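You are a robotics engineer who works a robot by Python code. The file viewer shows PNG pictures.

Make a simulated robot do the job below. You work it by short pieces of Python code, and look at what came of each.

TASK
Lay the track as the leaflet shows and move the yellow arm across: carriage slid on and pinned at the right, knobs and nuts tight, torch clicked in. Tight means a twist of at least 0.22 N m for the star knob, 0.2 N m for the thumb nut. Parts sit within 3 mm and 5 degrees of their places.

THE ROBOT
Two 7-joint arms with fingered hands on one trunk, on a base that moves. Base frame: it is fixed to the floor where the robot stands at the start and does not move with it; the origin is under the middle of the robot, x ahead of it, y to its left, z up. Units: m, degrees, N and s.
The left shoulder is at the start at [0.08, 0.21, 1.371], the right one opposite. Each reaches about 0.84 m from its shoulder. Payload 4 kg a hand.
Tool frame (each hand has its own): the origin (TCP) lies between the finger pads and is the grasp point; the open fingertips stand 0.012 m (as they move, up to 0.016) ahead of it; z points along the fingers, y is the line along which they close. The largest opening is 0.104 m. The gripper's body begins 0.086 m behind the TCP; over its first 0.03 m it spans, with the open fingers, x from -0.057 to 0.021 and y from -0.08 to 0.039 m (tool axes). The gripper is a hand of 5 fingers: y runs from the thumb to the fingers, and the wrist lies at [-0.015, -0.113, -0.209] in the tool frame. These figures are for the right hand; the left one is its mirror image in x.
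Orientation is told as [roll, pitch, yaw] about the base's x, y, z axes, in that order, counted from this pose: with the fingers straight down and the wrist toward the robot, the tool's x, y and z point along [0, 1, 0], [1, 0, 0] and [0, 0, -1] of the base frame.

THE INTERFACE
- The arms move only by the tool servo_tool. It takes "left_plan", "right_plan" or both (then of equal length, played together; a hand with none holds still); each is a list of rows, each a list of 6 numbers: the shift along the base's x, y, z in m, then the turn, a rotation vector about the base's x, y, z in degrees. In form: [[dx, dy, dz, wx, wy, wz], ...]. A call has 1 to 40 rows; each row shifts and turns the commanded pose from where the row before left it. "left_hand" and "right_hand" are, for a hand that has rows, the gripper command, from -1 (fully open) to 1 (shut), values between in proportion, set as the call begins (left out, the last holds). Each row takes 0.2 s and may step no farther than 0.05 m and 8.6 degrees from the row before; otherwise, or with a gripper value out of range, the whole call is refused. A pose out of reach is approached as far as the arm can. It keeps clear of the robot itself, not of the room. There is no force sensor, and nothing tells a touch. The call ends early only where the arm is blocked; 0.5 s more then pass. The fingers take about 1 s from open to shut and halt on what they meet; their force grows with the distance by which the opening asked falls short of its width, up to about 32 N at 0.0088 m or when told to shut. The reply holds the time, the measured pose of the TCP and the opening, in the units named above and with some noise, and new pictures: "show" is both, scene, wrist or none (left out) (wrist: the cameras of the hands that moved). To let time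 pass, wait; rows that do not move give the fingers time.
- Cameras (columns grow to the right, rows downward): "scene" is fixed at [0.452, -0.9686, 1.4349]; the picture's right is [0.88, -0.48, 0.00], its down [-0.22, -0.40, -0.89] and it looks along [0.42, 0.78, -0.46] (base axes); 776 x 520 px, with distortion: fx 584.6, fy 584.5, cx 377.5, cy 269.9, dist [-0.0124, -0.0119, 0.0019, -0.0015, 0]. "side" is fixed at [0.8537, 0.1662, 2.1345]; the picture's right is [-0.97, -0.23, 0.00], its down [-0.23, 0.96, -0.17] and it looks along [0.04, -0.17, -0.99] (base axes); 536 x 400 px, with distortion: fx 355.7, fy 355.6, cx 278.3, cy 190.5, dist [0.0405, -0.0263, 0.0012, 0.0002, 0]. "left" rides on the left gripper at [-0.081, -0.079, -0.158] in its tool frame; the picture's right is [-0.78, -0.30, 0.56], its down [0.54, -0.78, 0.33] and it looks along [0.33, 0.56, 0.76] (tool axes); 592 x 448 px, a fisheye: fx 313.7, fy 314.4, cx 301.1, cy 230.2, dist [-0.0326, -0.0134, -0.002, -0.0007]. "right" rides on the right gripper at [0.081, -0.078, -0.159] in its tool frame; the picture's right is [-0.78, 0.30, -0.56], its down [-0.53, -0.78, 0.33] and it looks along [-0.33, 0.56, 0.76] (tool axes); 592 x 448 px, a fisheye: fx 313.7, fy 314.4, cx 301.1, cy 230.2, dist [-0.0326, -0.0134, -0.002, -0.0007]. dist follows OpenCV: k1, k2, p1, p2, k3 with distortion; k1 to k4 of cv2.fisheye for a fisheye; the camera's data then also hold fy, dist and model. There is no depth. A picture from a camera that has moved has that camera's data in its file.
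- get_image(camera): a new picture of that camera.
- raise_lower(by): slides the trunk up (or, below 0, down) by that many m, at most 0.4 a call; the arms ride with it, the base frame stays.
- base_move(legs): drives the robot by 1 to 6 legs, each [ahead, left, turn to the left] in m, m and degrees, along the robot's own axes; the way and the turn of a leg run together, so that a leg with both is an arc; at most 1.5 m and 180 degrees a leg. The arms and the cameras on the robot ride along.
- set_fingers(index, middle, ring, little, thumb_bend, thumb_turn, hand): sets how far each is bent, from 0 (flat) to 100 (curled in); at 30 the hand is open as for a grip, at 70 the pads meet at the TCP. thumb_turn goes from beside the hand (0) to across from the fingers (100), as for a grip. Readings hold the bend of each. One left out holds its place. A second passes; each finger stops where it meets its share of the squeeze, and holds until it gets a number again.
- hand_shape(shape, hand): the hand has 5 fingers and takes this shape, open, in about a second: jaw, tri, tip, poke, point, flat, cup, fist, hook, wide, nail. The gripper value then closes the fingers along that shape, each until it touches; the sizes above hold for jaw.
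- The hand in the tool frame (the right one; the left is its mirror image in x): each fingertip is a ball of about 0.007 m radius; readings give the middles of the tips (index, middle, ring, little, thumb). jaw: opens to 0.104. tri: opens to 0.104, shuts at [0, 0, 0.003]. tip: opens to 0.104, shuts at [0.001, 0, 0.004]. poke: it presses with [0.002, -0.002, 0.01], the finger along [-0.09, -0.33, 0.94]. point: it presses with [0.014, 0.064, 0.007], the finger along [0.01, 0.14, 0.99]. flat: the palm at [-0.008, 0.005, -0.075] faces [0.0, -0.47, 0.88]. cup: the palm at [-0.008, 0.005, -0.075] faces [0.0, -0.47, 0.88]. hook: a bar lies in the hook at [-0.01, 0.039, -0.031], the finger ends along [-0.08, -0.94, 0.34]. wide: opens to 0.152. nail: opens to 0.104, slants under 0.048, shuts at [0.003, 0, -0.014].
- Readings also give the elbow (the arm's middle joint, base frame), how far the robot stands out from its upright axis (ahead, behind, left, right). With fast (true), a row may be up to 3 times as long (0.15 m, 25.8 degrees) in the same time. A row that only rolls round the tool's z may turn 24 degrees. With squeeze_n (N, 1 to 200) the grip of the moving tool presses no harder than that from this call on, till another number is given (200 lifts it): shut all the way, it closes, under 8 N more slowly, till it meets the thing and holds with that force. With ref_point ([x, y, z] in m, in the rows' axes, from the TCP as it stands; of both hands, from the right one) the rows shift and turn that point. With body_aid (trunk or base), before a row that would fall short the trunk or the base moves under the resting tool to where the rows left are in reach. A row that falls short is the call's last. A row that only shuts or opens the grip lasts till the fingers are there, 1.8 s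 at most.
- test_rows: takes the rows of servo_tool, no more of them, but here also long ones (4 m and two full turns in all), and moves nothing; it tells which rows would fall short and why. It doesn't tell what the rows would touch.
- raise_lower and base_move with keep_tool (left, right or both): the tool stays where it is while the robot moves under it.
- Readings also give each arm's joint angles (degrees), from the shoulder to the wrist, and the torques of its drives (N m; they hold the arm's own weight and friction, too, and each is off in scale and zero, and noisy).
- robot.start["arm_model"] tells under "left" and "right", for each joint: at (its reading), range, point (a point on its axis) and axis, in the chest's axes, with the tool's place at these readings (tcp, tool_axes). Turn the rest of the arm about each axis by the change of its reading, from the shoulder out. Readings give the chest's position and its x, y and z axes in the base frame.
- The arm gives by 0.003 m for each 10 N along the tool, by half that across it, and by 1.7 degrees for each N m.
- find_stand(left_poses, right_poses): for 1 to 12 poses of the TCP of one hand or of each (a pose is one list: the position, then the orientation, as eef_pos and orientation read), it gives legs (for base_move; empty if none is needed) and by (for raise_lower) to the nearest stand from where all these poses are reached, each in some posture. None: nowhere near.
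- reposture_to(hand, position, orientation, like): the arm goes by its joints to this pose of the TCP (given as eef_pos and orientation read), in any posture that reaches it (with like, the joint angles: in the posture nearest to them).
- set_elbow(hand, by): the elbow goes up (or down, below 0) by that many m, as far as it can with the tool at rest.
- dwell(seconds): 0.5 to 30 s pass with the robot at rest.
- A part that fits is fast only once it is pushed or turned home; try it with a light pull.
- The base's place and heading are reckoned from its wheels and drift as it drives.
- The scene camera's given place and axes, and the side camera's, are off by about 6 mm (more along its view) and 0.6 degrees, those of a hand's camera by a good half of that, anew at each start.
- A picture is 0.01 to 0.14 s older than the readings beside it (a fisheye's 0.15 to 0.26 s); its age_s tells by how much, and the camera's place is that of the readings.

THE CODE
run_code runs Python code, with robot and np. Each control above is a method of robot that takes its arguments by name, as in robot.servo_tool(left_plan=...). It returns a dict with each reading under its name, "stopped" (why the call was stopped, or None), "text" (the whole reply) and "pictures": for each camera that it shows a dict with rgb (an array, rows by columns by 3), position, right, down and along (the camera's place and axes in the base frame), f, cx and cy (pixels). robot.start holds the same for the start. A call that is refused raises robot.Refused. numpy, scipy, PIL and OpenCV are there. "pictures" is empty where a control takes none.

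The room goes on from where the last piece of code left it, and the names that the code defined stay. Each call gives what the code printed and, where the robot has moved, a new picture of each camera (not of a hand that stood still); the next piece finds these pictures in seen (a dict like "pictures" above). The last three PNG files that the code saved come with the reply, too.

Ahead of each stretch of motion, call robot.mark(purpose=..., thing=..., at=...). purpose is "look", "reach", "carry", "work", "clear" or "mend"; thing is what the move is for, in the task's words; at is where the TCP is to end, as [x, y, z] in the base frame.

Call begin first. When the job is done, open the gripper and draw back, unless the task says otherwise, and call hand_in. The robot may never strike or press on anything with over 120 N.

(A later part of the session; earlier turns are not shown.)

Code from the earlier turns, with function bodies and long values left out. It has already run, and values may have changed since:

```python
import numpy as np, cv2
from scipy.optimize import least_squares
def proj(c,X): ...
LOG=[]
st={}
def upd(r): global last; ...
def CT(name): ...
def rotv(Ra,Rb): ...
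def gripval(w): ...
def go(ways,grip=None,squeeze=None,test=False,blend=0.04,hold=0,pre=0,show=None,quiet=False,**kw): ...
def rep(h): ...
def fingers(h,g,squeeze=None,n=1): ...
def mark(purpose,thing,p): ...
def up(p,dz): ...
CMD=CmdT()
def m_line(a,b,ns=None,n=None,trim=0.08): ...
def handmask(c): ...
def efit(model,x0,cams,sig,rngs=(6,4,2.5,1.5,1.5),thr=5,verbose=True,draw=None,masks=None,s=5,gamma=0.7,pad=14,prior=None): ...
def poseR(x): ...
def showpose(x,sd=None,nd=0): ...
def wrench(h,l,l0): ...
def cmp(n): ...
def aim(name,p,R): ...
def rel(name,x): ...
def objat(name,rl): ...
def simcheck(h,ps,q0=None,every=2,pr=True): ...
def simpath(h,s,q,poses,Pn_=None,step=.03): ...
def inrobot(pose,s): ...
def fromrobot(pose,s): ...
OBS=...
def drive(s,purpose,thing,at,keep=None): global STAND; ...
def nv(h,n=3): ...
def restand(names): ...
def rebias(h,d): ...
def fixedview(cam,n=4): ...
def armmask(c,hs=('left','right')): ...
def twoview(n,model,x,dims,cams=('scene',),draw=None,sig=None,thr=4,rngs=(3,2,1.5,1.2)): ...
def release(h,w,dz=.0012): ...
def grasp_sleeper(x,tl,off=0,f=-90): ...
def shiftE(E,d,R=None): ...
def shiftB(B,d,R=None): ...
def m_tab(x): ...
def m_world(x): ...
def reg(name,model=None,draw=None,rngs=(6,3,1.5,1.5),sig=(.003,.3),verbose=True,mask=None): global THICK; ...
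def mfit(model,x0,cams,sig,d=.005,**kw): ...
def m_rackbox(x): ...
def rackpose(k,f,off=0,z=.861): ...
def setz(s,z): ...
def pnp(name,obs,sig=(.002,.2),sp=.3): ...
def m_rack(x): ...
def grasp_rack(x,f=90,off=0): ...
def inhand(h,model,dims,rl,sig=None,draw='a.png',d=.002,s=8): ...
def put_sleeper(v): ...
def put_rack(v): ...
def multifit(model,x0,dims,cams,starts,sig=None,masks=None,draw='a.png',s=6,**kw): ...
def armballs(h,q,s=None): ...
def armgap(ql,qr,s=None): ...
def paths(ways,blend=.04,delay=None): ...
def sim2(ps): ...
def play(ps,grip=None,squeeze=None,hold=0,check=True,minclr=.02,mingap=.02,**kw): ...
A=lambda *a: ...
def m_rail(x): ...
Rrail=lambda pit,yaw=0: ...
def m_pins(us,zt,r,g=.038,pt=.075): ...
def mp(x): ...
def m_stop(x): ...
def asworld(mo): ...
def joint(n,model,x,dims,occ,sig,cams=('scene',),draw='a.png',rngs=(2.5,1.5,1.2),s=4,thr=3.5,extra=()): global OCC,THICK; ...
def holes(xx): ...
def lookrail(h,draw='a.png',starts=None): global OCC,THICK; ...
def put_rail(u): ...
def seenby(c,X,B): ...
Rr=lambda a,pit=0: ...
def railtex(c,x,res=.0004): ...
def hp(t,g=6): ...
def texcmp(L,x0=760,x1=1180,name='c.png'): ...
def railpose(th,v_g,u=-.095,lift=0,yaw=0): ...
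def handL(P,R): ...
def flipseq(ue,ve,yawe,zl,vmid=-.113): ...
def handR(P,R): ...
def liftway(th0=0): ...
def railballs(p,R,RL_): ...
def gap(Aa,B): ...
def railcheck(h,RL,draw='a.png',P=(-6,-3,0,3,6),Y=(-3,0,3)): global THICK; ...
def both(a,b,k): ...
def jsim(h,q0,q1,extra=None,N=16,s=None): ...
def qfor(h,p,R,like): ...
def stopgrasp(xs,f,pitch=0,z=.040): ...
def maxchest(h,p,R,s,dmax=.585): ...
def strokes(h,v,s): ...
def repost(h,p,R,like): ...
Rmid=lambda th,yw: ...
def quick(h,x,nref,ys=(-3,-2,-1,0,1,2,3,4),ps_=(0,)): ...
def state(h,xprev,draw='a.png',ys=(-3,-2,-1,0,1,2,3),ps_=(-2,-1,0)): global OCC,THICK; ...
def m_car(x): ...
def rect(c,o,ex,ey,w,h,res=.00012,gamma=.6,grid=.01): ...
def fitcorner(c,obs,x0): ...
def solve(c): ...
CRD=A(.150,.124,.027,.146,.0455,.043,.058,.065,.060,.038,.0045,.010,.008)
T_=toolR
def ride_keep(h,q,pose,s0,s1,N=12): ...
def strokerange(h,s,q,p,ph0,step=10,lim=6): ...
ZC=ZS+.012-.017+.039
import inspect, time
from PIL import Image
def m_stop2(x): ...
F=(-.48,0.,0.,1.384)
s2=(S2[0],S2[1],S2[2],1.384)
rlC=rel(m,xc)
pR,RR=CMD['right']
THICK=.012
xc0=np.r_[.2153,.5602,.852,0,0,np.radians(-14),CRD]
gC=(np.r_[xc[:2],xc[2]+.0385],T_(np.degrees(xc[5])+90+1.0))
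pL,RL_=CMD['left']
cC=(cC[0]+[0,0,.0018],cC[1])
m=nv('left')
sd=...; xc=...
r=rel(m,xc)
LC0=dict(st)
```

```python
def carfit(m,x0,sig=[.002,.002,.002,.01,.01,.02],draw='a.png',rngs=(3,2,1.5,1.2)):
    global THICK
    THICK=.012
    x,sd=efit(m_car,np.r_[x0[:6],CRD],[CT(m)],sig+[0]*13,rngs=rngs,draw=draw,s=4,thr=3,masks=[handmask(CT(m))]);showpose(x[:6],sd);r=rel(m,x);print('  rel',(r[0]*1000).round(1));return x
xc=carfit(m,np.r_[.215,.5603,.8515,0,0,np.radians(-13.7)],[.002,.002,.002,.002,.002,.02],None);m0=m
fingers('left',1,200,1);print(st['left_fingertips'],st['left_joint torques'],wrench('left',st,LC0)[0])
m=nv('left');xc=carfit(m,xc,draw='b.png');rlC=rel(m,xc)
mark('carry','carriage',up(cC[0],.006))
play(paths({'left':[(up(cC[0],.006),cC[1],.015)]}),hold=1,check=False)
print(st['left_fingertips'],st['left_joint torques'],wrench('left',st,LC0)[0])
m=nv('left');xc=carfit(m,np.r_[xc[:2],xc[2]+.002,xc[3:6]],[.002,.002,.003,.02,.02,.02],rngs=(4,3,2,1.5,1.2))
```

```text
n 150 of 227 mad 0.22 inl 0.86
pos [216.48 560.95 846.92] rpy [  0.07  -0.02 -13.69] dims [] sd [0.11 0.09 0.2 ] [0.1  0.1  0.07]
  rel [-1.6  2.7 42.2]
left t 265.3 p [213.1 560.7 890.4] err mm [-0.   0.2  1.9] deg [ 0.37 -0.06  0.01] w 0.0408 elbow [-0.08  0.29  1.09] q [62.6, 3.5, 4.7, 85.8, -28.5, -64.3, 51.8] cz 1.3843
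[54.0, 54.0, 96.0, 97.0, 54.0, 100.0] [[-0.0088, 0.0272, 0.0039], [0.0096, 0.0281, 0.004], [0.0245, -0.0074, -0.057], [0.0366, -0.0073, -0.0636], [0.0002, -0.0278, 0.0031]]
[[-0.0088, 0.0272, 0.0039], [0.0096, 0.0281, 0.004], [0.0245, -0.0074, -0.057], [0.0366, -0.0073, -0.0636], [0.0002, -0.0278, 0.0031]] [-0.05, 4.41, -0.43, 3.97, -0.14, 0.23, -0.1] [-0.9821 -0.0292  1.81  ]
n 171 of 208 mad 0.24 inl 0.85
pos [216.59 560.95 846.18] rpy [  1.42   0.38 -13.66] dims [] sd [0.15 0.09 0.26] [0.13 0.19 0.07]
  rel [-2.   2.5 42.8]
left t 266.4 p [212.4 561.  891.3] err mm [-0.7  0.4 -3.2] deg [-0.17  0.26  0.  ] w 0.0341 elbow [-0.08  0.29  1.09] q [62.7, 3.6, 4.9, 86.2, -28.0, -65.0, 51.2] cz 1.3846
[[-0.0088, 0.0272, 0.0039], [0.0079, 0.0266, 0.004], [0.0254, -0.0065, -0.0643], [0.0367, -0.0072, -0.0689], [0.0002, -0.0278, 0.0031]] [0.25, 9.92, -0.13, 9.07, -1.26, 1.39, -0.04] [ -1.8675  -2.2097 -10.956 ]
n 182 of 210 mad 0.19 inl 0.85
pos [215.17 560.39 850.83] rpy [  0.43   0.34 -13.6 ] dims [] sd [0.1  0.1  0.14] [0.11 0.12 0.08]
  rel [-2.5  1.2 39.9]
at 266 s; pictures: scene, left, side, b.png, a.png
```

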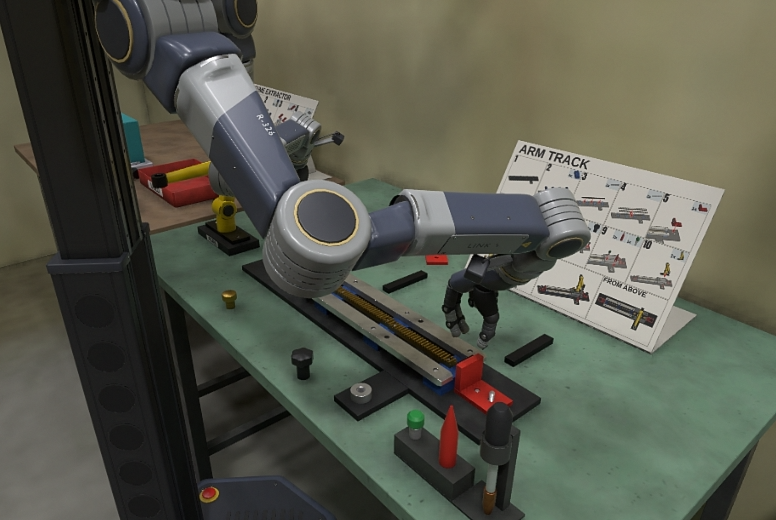

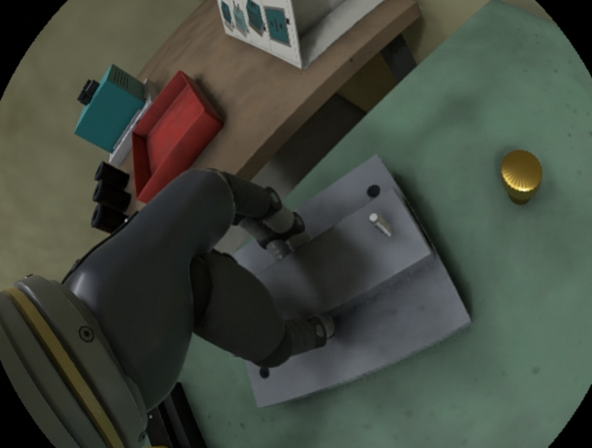

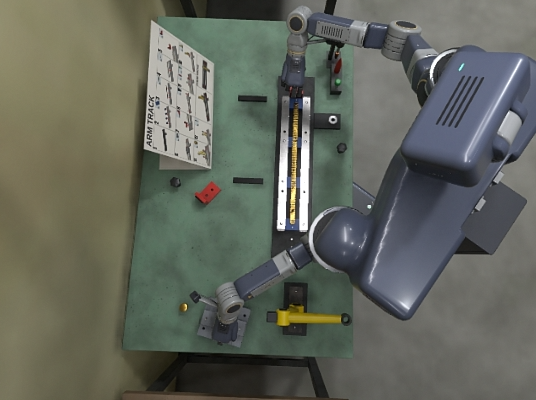

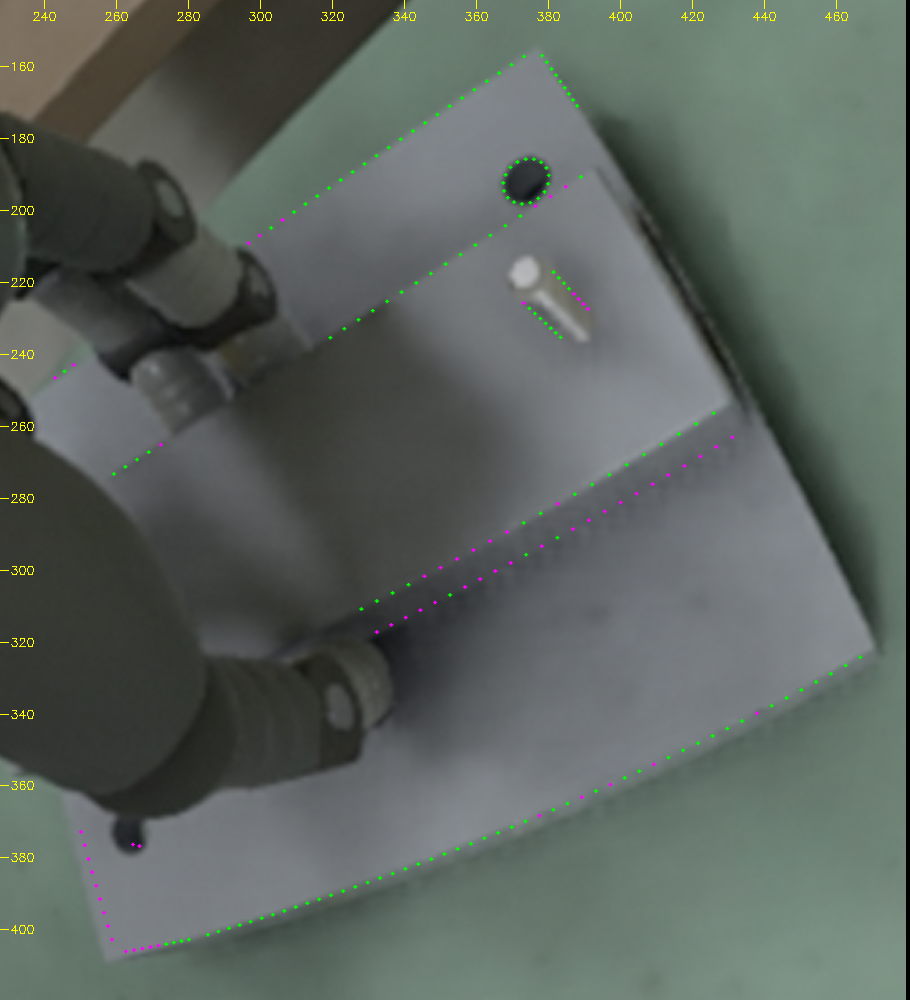

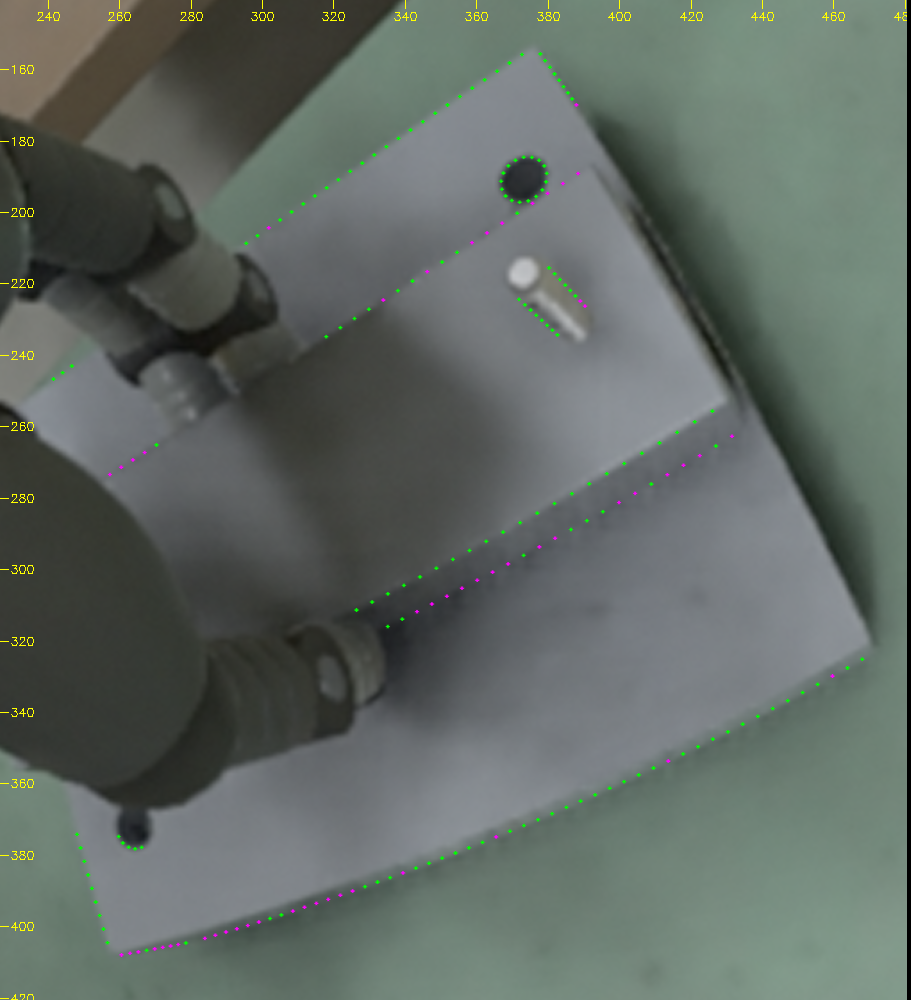

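```python
rlC=rel(m,xc)
play(paths({'left':[(up(cC[0],.012),cC[1],.015)]}),hold=1,check=False)
print(st['left_fingertips'],st['left_joint torques'],wrench('left',st,LC0)[0])
m=nv('left');xc=carfit(m,objat(m,rlC),[.002,.002,.003,.02,.02,.02],rngs=(4,3,2,1.5,1.2))
```

```text
left t 267.4 p [213.7 561.2 900.8] err mm [0.6 0.7 0.3] deg [0.12 0.2  0.01] w 0.0335 elbow [-0.08  0.29  1.09] q [62.5, 3.7, 4.9, 87.9, -27.9, -66.4, 50.5] cz 1.3847
[[-0.0088, 0.0272, 0.0039], [0.0084, 0.0264, 0.0045], [0.0257, -0.0033, -0.0658], [0.0367, -0.0052, -0.072], [0.0002, -0.0278, 0.0031]] [0.26, 9.82, 0.02, 8.94, -1.13, 1.22, -0.03] [ -1.8095  -2.4113 -11.2492]
n 188 of 211 mad 0.15 inl 0.94
pos [215.93 559.96 860.77] rpy [  0.53   1.   -13.55] dims [] sd [0.09 0.08 0.13] [0.11 0.12 0.07]
  rel [-1.8  0.8 40.1]
at 267 s; pictures: scene, left, side, a.png
```

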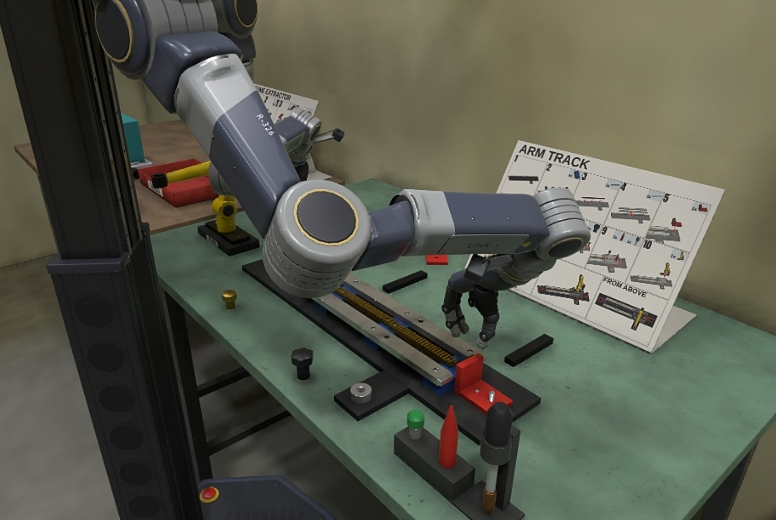

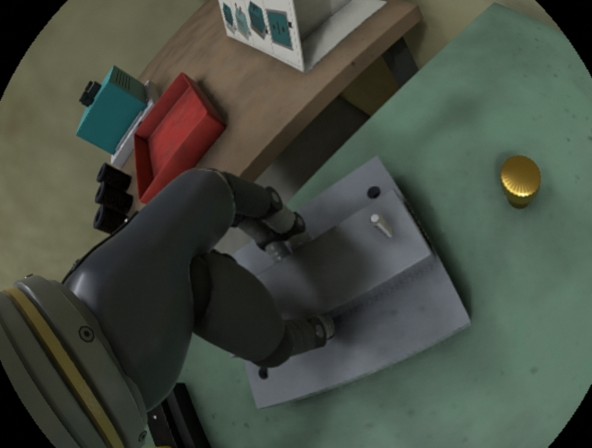

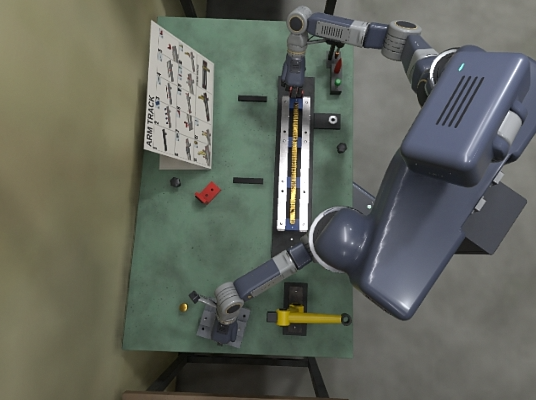

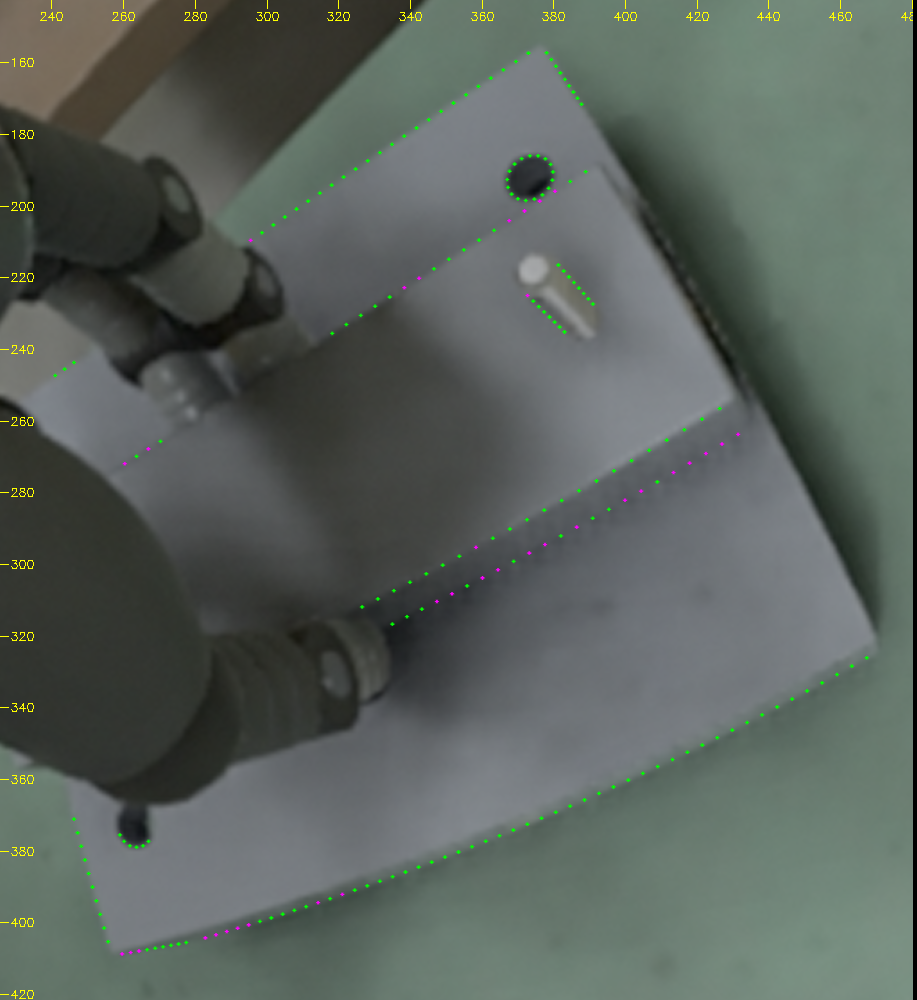

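```python
rl0=rel(m,xc)
for i in range(2):
    upd(robot.dwell(seconds=2.0));m=nv('left');xc=carfit(m,objat(m,rl0),[.002,.002,.003,.02,.02,.02],rngs=(4,3,2,1.5,1.2));r=rel(m,xc);print(st['t'],((r[0]-rl0[0])*1000).round(2),np.degrees(rotv(rl0[1],r[1])).round(2),st['left_width'],st['left_fingertips'][:2],st['left_fingertips'][4])
```

```text
n 187 of 211 mad 0.14 inl 0.89
pos [216.17 559.69 860.78] rpy [  0.4    1.14 -13.2 ] dims [] sd [0.09 0.08 0.13] [0.11 0.12 0.07]
  rel [-1.9  0.8 40.1]
269.4 [-0.17 -0.    0.02] [-0.   -0.01 -0.36] 0.0336 [[-0.0088, 0.0272, 0.0039], [0.0084, 0.0264, 0.0045]] [0.0002, -0.0278, 0.0031]
n 190 of 211 mad 0.14 inl 0.91
pos [216.16 559.7  860.79] rpy [  0.4    1.16 -13.2 ] dims [] sd [0.09 0.08 0.13] [0.11 0.12 0.06]
  rel [-1.9  0.8 40.1]
271.4 [-0.16  0.    0.01] [-0.    0.01 -0.37] 0.0336 [[-0.0088, 0.0272, 0.0039], [0.0084, 0.0264, 0.0045]] [0.0002, -0.0278, 0.0031]
at 271 s; pictures: scene, side, a.png
```

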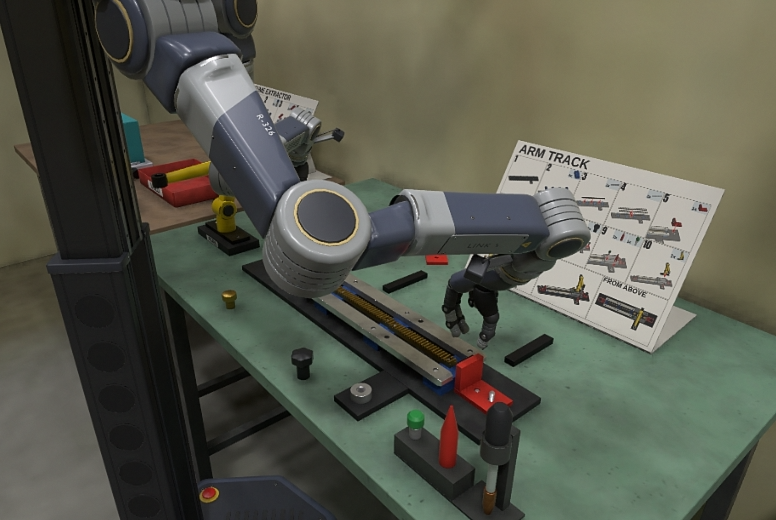

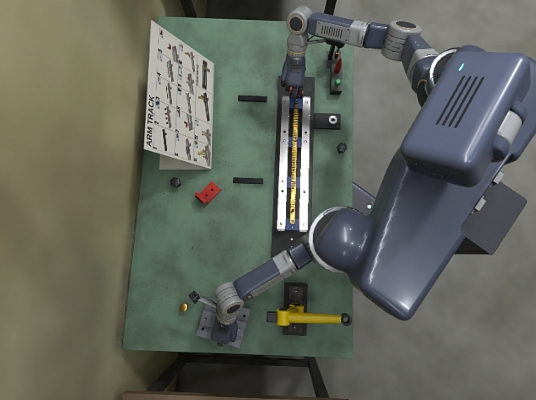

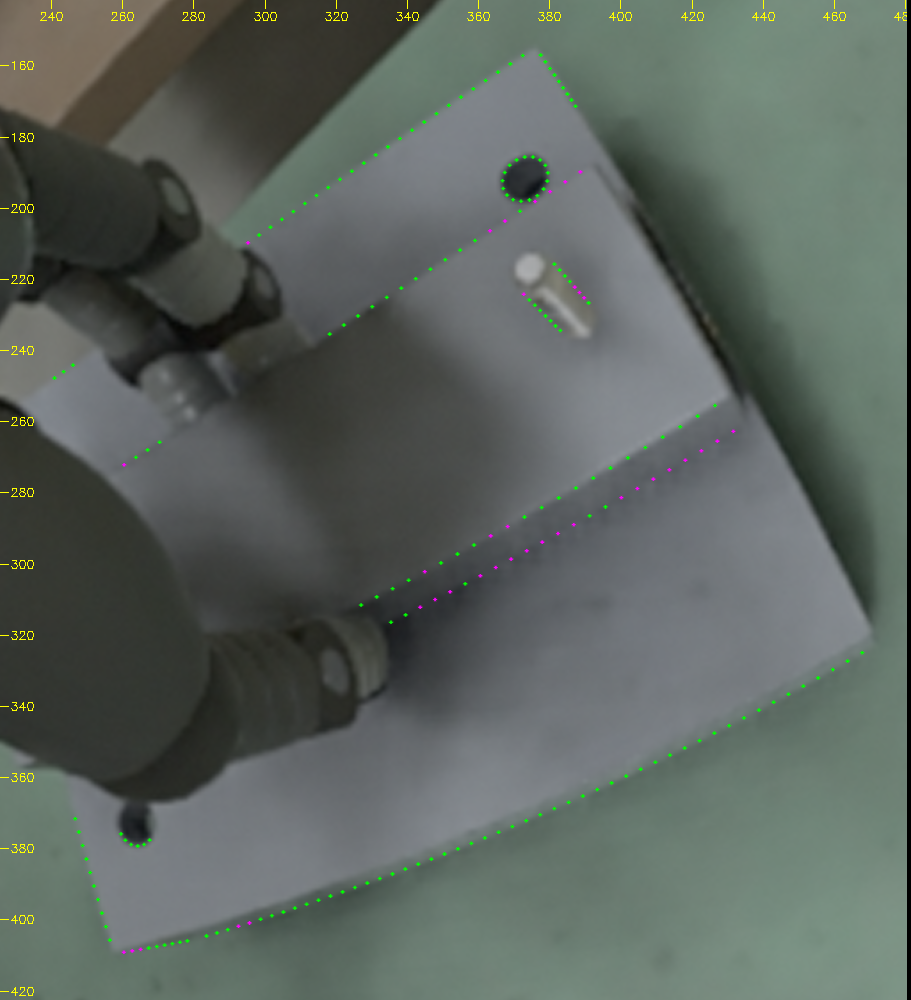

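```python
rlC=rel(m,xc);pL,RL_=CMD['left'];pR,RR=CMD['right']
for P_,ph in [((.17,.36,.935),20),((.17,.36,.935),2),((.13,.36,.935),20),((.2,.33,.935),10)]:
    ps=paths({'left':[(up(pL,.03),RL_,.06),(np.array(P_),T_(ph),.15)]})
    q=simcheck('left',ps['left'])[-1][4]
    q2,r=ride_keep('left',q,(np.array(P_),T_(ph)),s2,F);print('   keep',q2.round(),r)
    q3,r=simpath('left',F,q2,[(np.array(P_),T_(ph)),(np.array([0,.345,.935]),T_(1.5)),(np.array([0,.335,ZC]),T_(1.5)),(np.array([0,-.17,ZC]),T_(1.5))]);print('   at F',q3.round(),r)
rpR=(np.array([-.03,-.40,1.05]),T_(50));print(fromrobot(inrobot(rpR,s2),F)[0],[fromrobot(inrobot(rpR,s2),np.array(s2)*(1-t)+np.array(F)*t)[0][:2].round(3).tolist() for t in(.25,.5,.75)])
qr=simcheck('right',paths({'right':[(rpR[0],rpR[1],.2)]})['right'])[-1][4];print(armgap(q3,qr,F))
```

```text
sim: min clr 0.045 at row 5 elbow [-0.14  0.27  1.09] | min margin 30 at 12 [ 49. -27.   1. 117.  -3. -53.   7.] | max err 0.0 | end [ 49. -27.   1. 117.  -3. -53.   7.] [-0.23  0.26  1.13]
   keep [ 23.  40. -17.  48.   3. -50.  13.] {'clr': 93, 'col': 301, 'mg': 64, 'j': 6, 'q4': 47, 'err': np.float64(0.0)}
   at F [-33.  42. -44.  48.  -8. -69.  76.] {'clr': 78, 'col': 124, 'mg': 43, 'j': 6, 'q4': 47, 'err': np.float64(0.0)}
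 sim: min clr 0.039 at row 6 elbow [-0.15  0.26  1.09] | min margin 31 at 15 [ 48. -25.  10. 116.  19. -56. -24.] | max err 0.0001 | end [ 48. -25.  10. 116.  19. -56. -24.] [-0.22  0.26  1.12]
   keep [ 23.  42.  -8.  45.  17. -50. -20.] {'clr': 77, 'col': 306, 'mg': 64, 'j': 6, 'q4': 44, 'err': np.float64(0.1)}
   at F [-36.  41. -37.  48. -12. -69.  73.] {'clr': 70, 'col': 123, 'mg': 44, 'j': 6, 'q4': 47, 'err': np.float64(0.0)}
 sim: min clr 0.032 at row 5 elbow [-0.16  0.26  1.1 ] | min margin 26 at 12 [ 47. -37.   4. 121.  -1. -47.   6.] | max err 0.0001 | end [ 47. -37.   4. 121.  -1. -47.   6.] [-0.27  0.25  1.16]
   keep [ 25.  32. -14.  60.   2. -55.   9.] {'clr': 82, 'col': 265, 'mg': 60, 'j': 6, 'q4': 60, 'err': np.float64(0.0)}
   at F [-34.  42. -42.  48.  -9. -69.  75.] {'clr': 76, 'col': 124, 'mg': 44, 'j': 6, 'q4': 47, 'err': np.float64(0.0)}
 sim: min clr 0.053 at row 4 elbow [-0.12  0.28  1.09] | min margin 33 at 14 [ 46. -22.  -1. 114.  -0. -55.  -0.] | max err 0.0 | end [ 46. -22.  -1. 114.  -0. -55.  -0.] [-0.21  0.27  1.11]
   keep [ 19.  46. -17.  38.  11. -46.   2.] {'clr': 123, 'col': 322, 'mg': 69, 'j': 6, 'q4': 38, 'err': np.float64(0.1)}
   at F [-34.  42. -44.  48.  -8. -69.  75.] {'clr': 80, 'col': 124, 'mg': 44, 'j': 6, 'q4': 47, 'err': np.float64(0.0)}
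[ 0.0412 -0.3317  1.05  ] [[0.001, -0.4], [0.024, -0.388], [0.038, -0.365]]
 sim: min clr 0.117 at row 3 elbow [-0.32 -0.3   1.23] | min margin 23 at 3 [ 50.  59. -71.  57.  91. -92. -97.] | max err 0.0001 | end [ 53.  63. -66.  53.  92. -91. -90.] [-0.33 -0.31  1.24]
(np.float64(0.082761866505281), np.int64(5), np.int64(7))
at 271 s; pictures: none, as the robot has not moved
```

```python
cS=CT('S0');print(cS['position'])
def sight(balls,targets,c=None):
    o=(c or cS)['position'];m=[]
    for X in targets:
        d=X-o;L=np.linalg.norm(d);d=d/L;t=np.clip((balls[:,:3]-o)@d,0,L);m.append((np.linalg.norm(balls[:,:3]-o-t[:,None]*d,axis=1)-balls[:,3]).min())
    return np.round(min(m),3)
TG=[np.array([u,v,.89]) for u in(-.065,.065) for v in(.15,.26,.41)]
for P_,ph in [((-.03,-.40,1.05),50),((0.03,-.36,1.0),40),((0.06,-.36,.98),20),((.05,-.42,1.0),20),((.08,-.40,.98),0),((0.0,-.46,1.0),20),((0.0,-.5,.98),10)]:
    rp=(np.array(P_),T_(ph));ps=paths({'right':[(up(pR,.01),RR,.1),(rp[0],rp[1],.2)]});rows=simcheck('right',ps['right']);qr=rows[-1][4]
    print('   F:',fromrobot(inrobot(rp,s2),F)[0].round(3),'gap',round(armgap(q3,qr,F)[0],3),'sight',sight(armballs('right',qr,F),TG),'N clr',gap(armballs('right',qr,(-.28,-.06,0,1.384)),np.vstack(list(OBS.values()))).round(3))
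```

```text
[-0.5676 -0.7244  1.4381]
 sim: min clr 0.12 at row 3 elbow [-0.32 -0.3   1.23] | min margin 23 at 2 [  47.   57.  -73.   59.   90.  -92. -101.] | max err 0.0001 | end [ 53.  63. -66.  53.  92. -91. -90.] [-0.33 -0.31  1.24]
   F: [ 0.041 -0.332  1.05 ] gap 0.083 sight 0.003 N clr 0.13
 sim: min clr 0.126 at row 6 elbow [-0.31 -0.29  1.21] | min margin 24 at 0 [  42.   54.  -77.   60.   88.  -91. -107.] | max err 0.0001 | end [ 47.  57. -68.  55.  87. -77. -78.] [-0.31 -0.29  1.21]
   F: [ 0.067 -0.265  1.   ] gap 0.039 sight -0.011 N clr 0.077
 sim: min clr 0.125 at row 7 elbow [-0.31 -0.28  1.2 ] | min margin 24 at 0 [  42.   54.  -77.   60.   88.  -91. -107.] | max err 0.0001 | end [ 48.  52. -69.  60.  78. -64. -57.] [-0.31 -0.28  1.19]
   F: [ 0.092 -0.247  0.98 ] gap 0.038 sight -0.03 N clr 0.042
 sim: min clr 0.123 at row 6 elbow [-0.3  -0.29  1.22] | min margin 24 at 0 [  42.   54.  -77.   60.   88.  -91. -107.] | max err 0.0001 | end [ 45.  59. -65.  47.  85. -67. -67.] [-0.3  -0.3   1.22]
   F: [ 0.118 -0.302  1.   ] gap 0.086 sight 0.0 N clr 0.031
 sim: min clr 0.123 at row 7 elbow [-0.31 -0.28  1.2 ] | min margin 24 at 0 [  42.   54.  -77.   60.   88.  -91. -107.] | max err 0.0001 | end [ 46.  53. -68.  58.  69. -54. -37.] [-0.3  -0.28  1.2 ]
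   F: [ 0.131 -0.269  0.98 ] gap 0.07 sight -0.023 N clr 0.005
 sim: min clr 0.096 at row 6 elbow [-0.32 -0.3   1.22] | min margin 24 at 0 [  42.   54.  -77.   60.   88.  -91. -107.] | max err 0.0 | end [ 50.  60. -64.  43.  88. -71. -75.] [-0.32 -0.3   1.23]
   F: [ 0.1   -0.364  1.   ] gap 0.115 sight -0.003 N clr 0.049
 sim: min clr 0.086 at row 7 elbow [-0.31 -0.3   1.22] | min margin 24 at 0 [  42.   54.  -77.   60.   88.  -91. -107.] | max err 0.0 | end [ 46.  62. -62.  32.  89. -65. -75.] [-0.3  -0.31  1.23]
   F: [ 0.123 -0.396  0.98 ] gap 0.13 sight 0.007 N clr 0.043
at 271 s; pictures: none, as the robot has not moved
```

```python
PC_=np.array([.205,.33,.935])
mark('carry','carriage',PC_)
ps=paths({'left':[(up(pL,.032),RL_,.06),(PC_,T_(10),.12)],'right':[(np.array([-.03,-.40,1.05]),T_(50),.15)]})
play(ps,hold=1)
m=nv('left');xc=carfit(m,objat(m,rlC),[.002,.002,.003,.03,.03,.03],rngs=(6,4,3,2,1.5,1.2));r=rel(m,xc);print(((r[0]-rlC[0])*1000).round(2),np.degrees(rotv(rlC[1],r[1])).round(2))
```

```text
sim: min clr 0.054 at row 4 elbow [-0.11  0.28  1.09] | min margin 34 at 16 [ 47. -21.  -1. 113.  -0. -55.  -0.] | max err 0.0 | end [ 47. -21.  -1. 113.  -0. -55.  -0.] [-0.2   0.27  1.11]
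 sim: min clr 0.117 at row 4 elbow [-0.32 -0.3   1.23] | min margin 23 at 4 [ 50.  59. -70.  56.  91. -92. -97.] | max err 0.0 | end [ 53.  63. -66.  53.  92. -91. -90.] [-0.33 -0.31  1.24]
 rows 17 arm gap 0.267 at 15 (np.int64(1), np.int64(0)) end 0.267
left t 276.1 p [204.6 329.8 936.5] err mm [-0.4 -0.2  1.5] deg [ 0.02 -0.1   0.34] w 0.0329 elbow [-0.21  0.27  1.11] q [45.3, -21.1, -0.2, 113.8, -0.1, -55.5, 0.1] cz 1.384
right t 276.1 p [ -30.8 -401.  1049.5] err mm [-0.8 -1.  -0.5] deg [ 0.21  0.09 -0.06] w 0.0299 elbow [-0.33 -0.31  1.24] q [53.2, 63.6, -67.2, 53.2, 92.9, -91.0, -90.0] cz 1.384
n 180 of 205 mad 0.13 inl 0.93
pos [208.82 326.65 892.15] rpy [  1.87   1.02 -81.95] dims [] sd [0.08 0.14 0.24] [0.1  0.25 0.08]
  rel [-1.5  2.9 43.8]
[0.4  2.13 3.67] [-0.97  0.23  1.52]
at 276 s; pictures: scene, right, left, side, a.png
```

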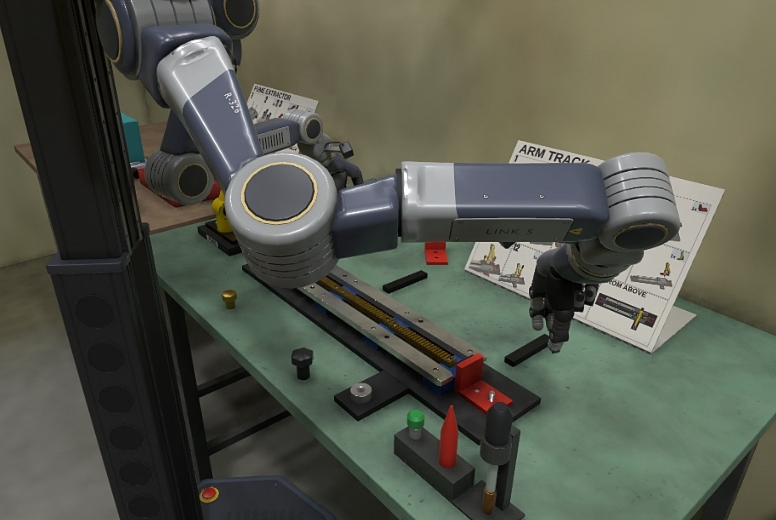

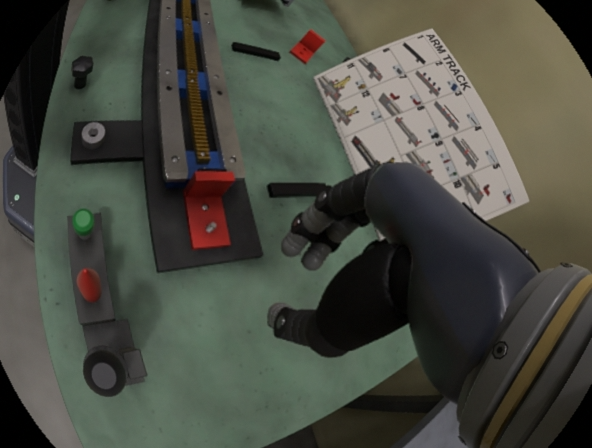

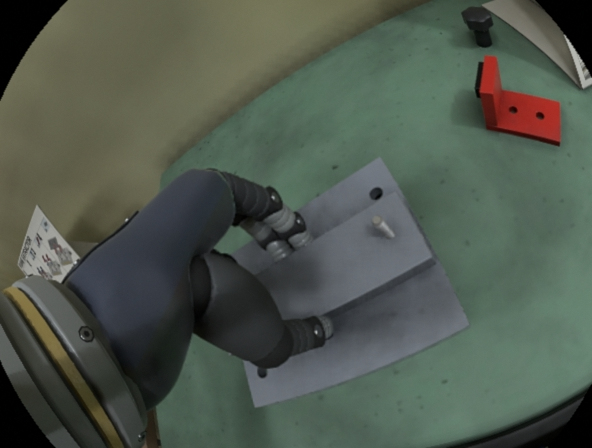

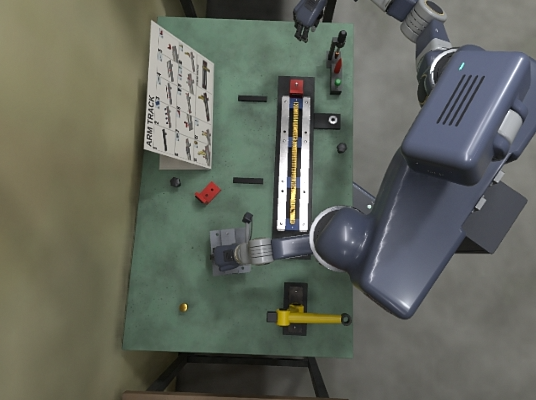

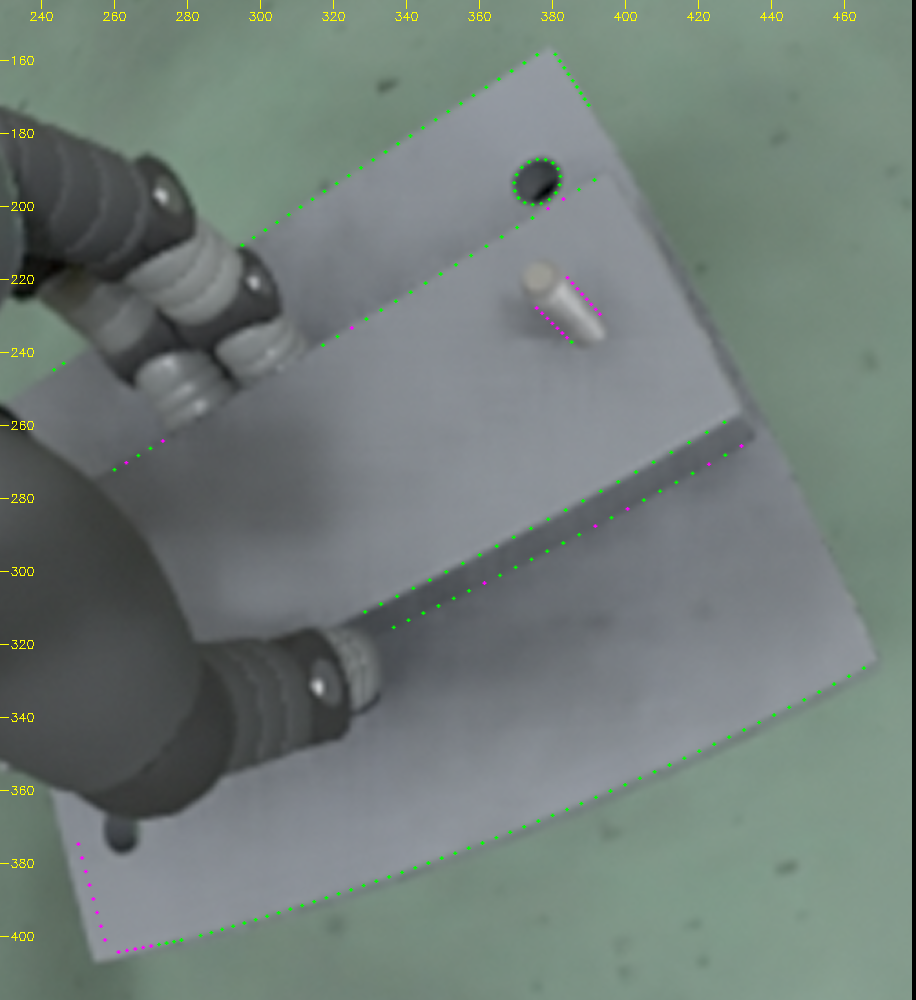

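```python
THICK=.012
x0=objat(m,rlC)
starts=[(a,b,c,0,0,d) for a in(-1.5,0,1.5) for b in(0,) for c in(-1.5,0,1.5) for d in(-1.5,0)]
x=multifit(m_car,x0,CRD,[CT(m)],starts,sig=[.002]*3+[.02]*3,masks=[handmask(CT(m))],s=4,thr=3,rngs=(5,3,2,1.5,1.2));r=rel(m,x);print((r[0]*1000).round(1),((r[0]-rlC[0])*1000).round(2),np.degrees(rotv(rlC[1],r[1])).round(2))
Image.fromarray(np.hstack([rect(CT(m),x[:3]+poseR(x)@[0,0,.027],poseR(x)[:,0],poseR(x)[:,1],(-.085,.085),(-.075,.075),res=.00022),rect(CT(m),x[:3]+poseR(x)@[0,0,.043],poseR(x)[:,0],poseR(x)[:,1],(-.085,.085),(-.075,.075),res=.00022)])).save('b.png')
```

```text
196.7 [208.8 326.8 892.7] [  1.9   1.5 -82. ]
166.6 [208.8 326.7 892.2] [  1.9   1.1 -81.9]
165.6 [208.8 326.6 892.1] [  1.9   1.  -82. ]
165.1 [208.8 326.7 892. ] [  1.9   0.7 -82. ]
n 181 of 206 mad 0.12 inl 0.91
pos [208.83 326.64 892.07] rpy [  1.88   0.96 -81.96] dims [] sd [0.08 0.13 0.22] [0.1  0.23 0.08]
[-1.5  2.9 43.9] [0.39 2.15 3.74] [-0.97  0.17  1.53]
at 276 s; pictures: a.png, b.png
```

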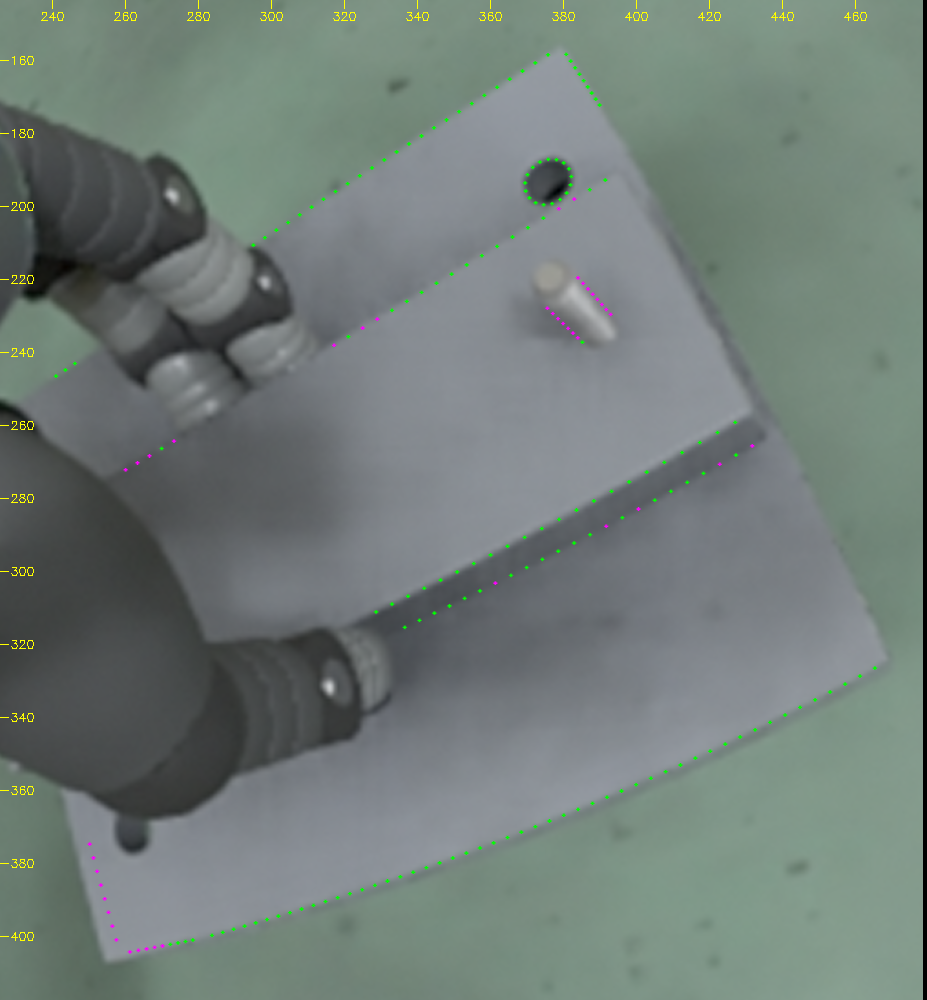

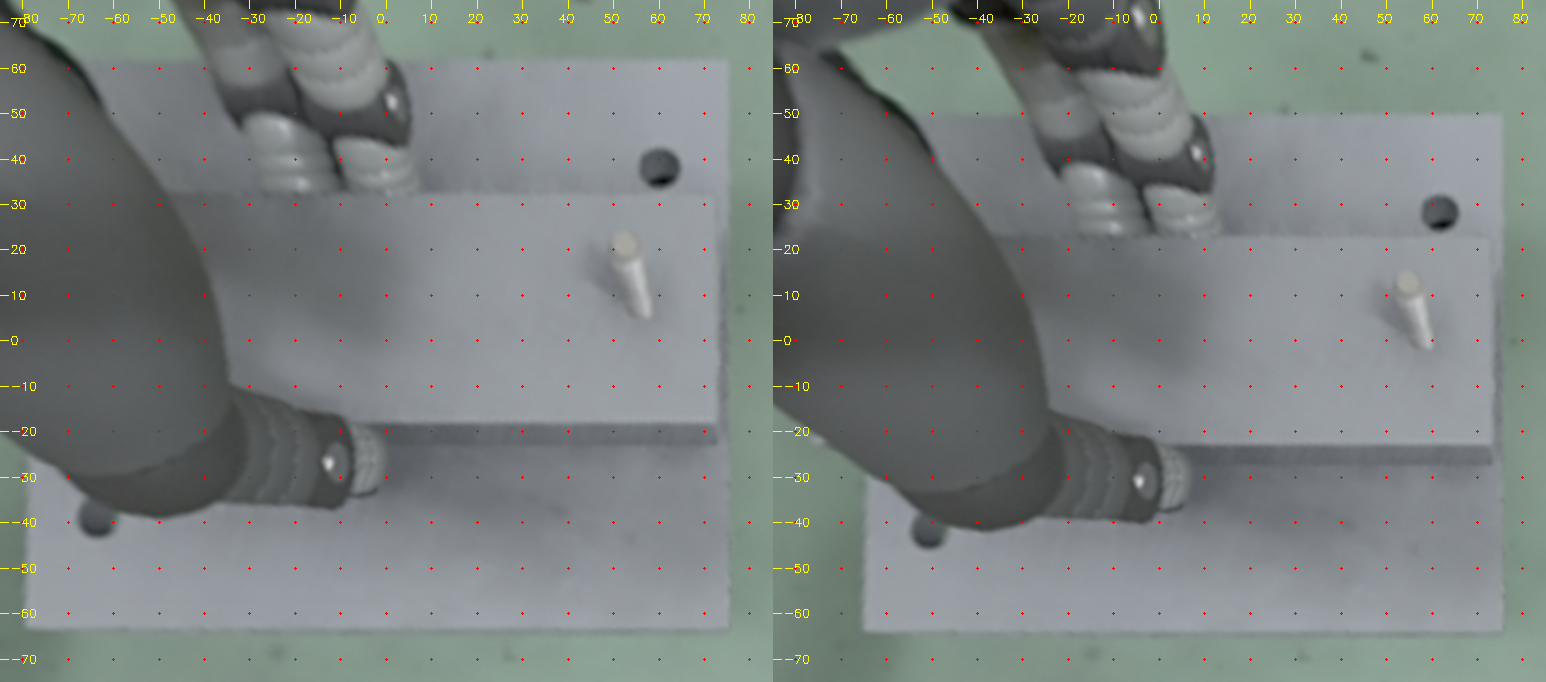

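```python
def ptfit(c,x0,P,uv,sig=(.01,.01,.01,.1,.1,.1)):
    P=np.array(P)/1000.;uv=np.array(uv,float)
    f=lambda x:np.r_[(proj(c,x[:3]+P@poseR(x).T)-uv).ravel()/.5,(x-x0[:6])/np.array(sig)]
    r=least_squares(f,np.array(x0[:6]),x_scale=.001);print('res px',(r.fun[:-6]*.5).round(1));return r.x
P=[(75,62,27),(75,-62,27),(-75,-62,27),(60,38,27),(-60,-38,27),(58,0,65),(73,-22.75,43),(73,-22.75,27),(73,22.75,43)]
uv=[(379.5,156.5),(469.5,324.5),(254.5,406),(375.5,193.5),(262,371.5),(375.3,219),(432,257.5),(436,262.5),(397.5,190.5)]
x=ptfit(CT(m),x0,P,uv);showpose(x,np.zeros(6));print(rel(m,x)[0]*1000)
THICK=.012
x1,sd=efit(m_car,np.r_[x,CRD],[CT(m)],[.002]*3+[.02]*3+[0]*13,rngs=(1.5,1.2,1.),draw='a.png',s=4,thr=3,masks=[handmask(CT(m))]);showpose(x1[:6],sd);r=rel(m,x1);print(r[0]*1000,np.degrees(rotv(rlC[1],r[1])).round(2))
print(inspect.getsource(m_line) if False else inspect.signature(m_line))
```

```text
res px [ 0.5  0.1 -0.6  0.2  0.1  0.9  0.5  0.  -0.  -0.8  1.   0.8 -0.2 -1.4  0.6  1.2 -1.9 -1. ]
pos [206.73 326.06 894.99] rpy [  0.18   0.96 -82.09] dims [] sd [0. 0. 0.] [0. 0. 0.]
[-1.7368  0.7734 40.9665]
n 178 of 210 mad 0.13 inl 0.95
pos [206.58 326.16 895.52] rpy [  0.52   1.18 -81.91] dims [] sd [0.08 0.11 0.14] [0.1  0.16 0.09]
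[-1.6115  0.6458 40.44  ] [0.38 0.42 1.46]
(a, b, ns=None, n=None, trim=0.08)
at 276 s; pictures: a.png
```

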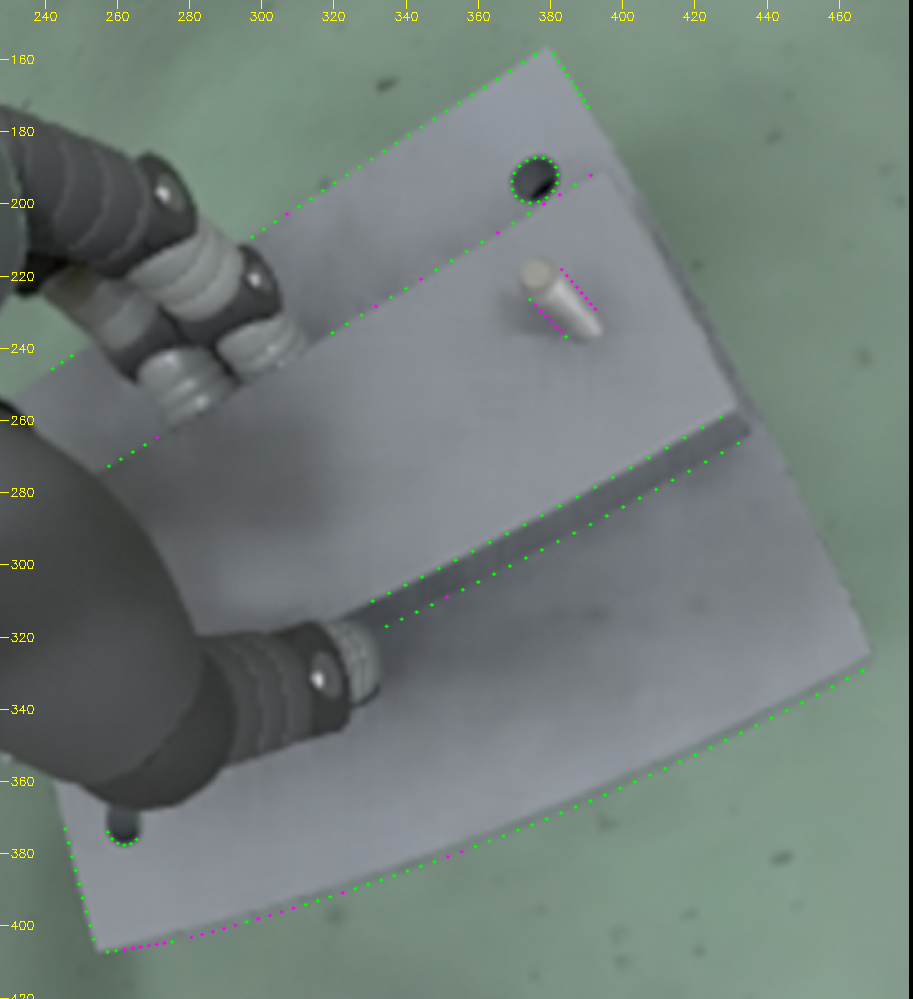

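```python
def m_carA(x):
    p,R,E,B=m_car(x);return p,R,E[2:],B      # without the two near side edges, which lie 2 px apart
def carfit(m,x0,sig=[.002,.002,.002,.02,.02,.03],draw='a.png',rngs=(6,4,3,2,1.5),pr=True):
    global THICK
    THICK=.012;c=CT(m);mk=[handmask(c)]
    x,sd=efit(m_carA,np.r_[x0[:6],CRD],[c],sig+[0]*13,rngs=rngs,thr=3,masks=mk,verbose=False)
    x,sd=efit(m_car,x,[c],sig+[0]*13,rngs=(1.0,1.0),draw=draw,s=4,thr=3,masks=mk);showpose(x[:6],sd);r=rel(m,x);print('  rel',(r[0]*1000).round(1),'slip deg',np.degrees(rotv(rlC[1],r[1])).round(2));return x
xc=carfit(m,objat(m,rlC),draw=None);rlC=rel(m,xc)
keepP=CMD.b['left']
r=drive(F[:3],'carry','carriage',CMD['left'][0],keep='left');print(r.get('stopped'),r['text'][:300]);rep('left');rep('right');print(keepP[0],CMD.b['left'][0],st['left_eef_pos'])
```

```text
n 182 of 209 mad 0.14 inl 0.93
pos [206.6  326.27 895.44] rpy [  0.5    0.97 -82.02] dims [] sd [0.08 0.12 0.14] [0.1  0.16 0.08]
  rel [-1.5  0.7 40.5] slip deg [0.4  0.21 1.57]
legs [[-0.155 -0.231 35.065]] stand [-0.483  0.002  0.235  1.385] t 282.5
None t: 282.5
left_eef_pos: [1.0116, 0.2051, 0.934]
left_orientation: [0.1, 0.2, 20.5]
left_width: 0.0318
left_shape: tri
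left_bend: [54.0, 55.0, 100.0, 100.0, 55.0, 100.0]
left_fingertips: [[-0.0101, 0.0265, 0.0047], [0.0101, 0.0274, 0.0035], [0.0257, -0.0033, -0.0658], [0.0367, -0.0052, -0.072], [-0.00
left t 282.5 p [205.5 331.1 934. ] err mm [-0.2 -0.4  1.5] deg [ 0.02 -0.1   0.34] w 0.0318 elbow [-0.21  0.28  1.16] q [19.0, 46.3, -16.0, 37.9, 10.8, -46.2, 1.1] cz 1.3846
right t 282.5 p [  41.1 -331.4 1048.4] err mm [-0.1 -1.2 -0.5] deg [ 0.12  0.19 -0.06] w 0.0299 elbow [-0.26 -0.44  1.24] q [53.6, 63.5, -67.2, 53.9, 92.9, -91.0, -89.8] cz 1.3846
[1.0113 0.2039 0.935 ] [1.0117 0.2056 0.9325] [1.0116, 0.2051, 0.934]
at 283 s; pictures: scene, right, side
```

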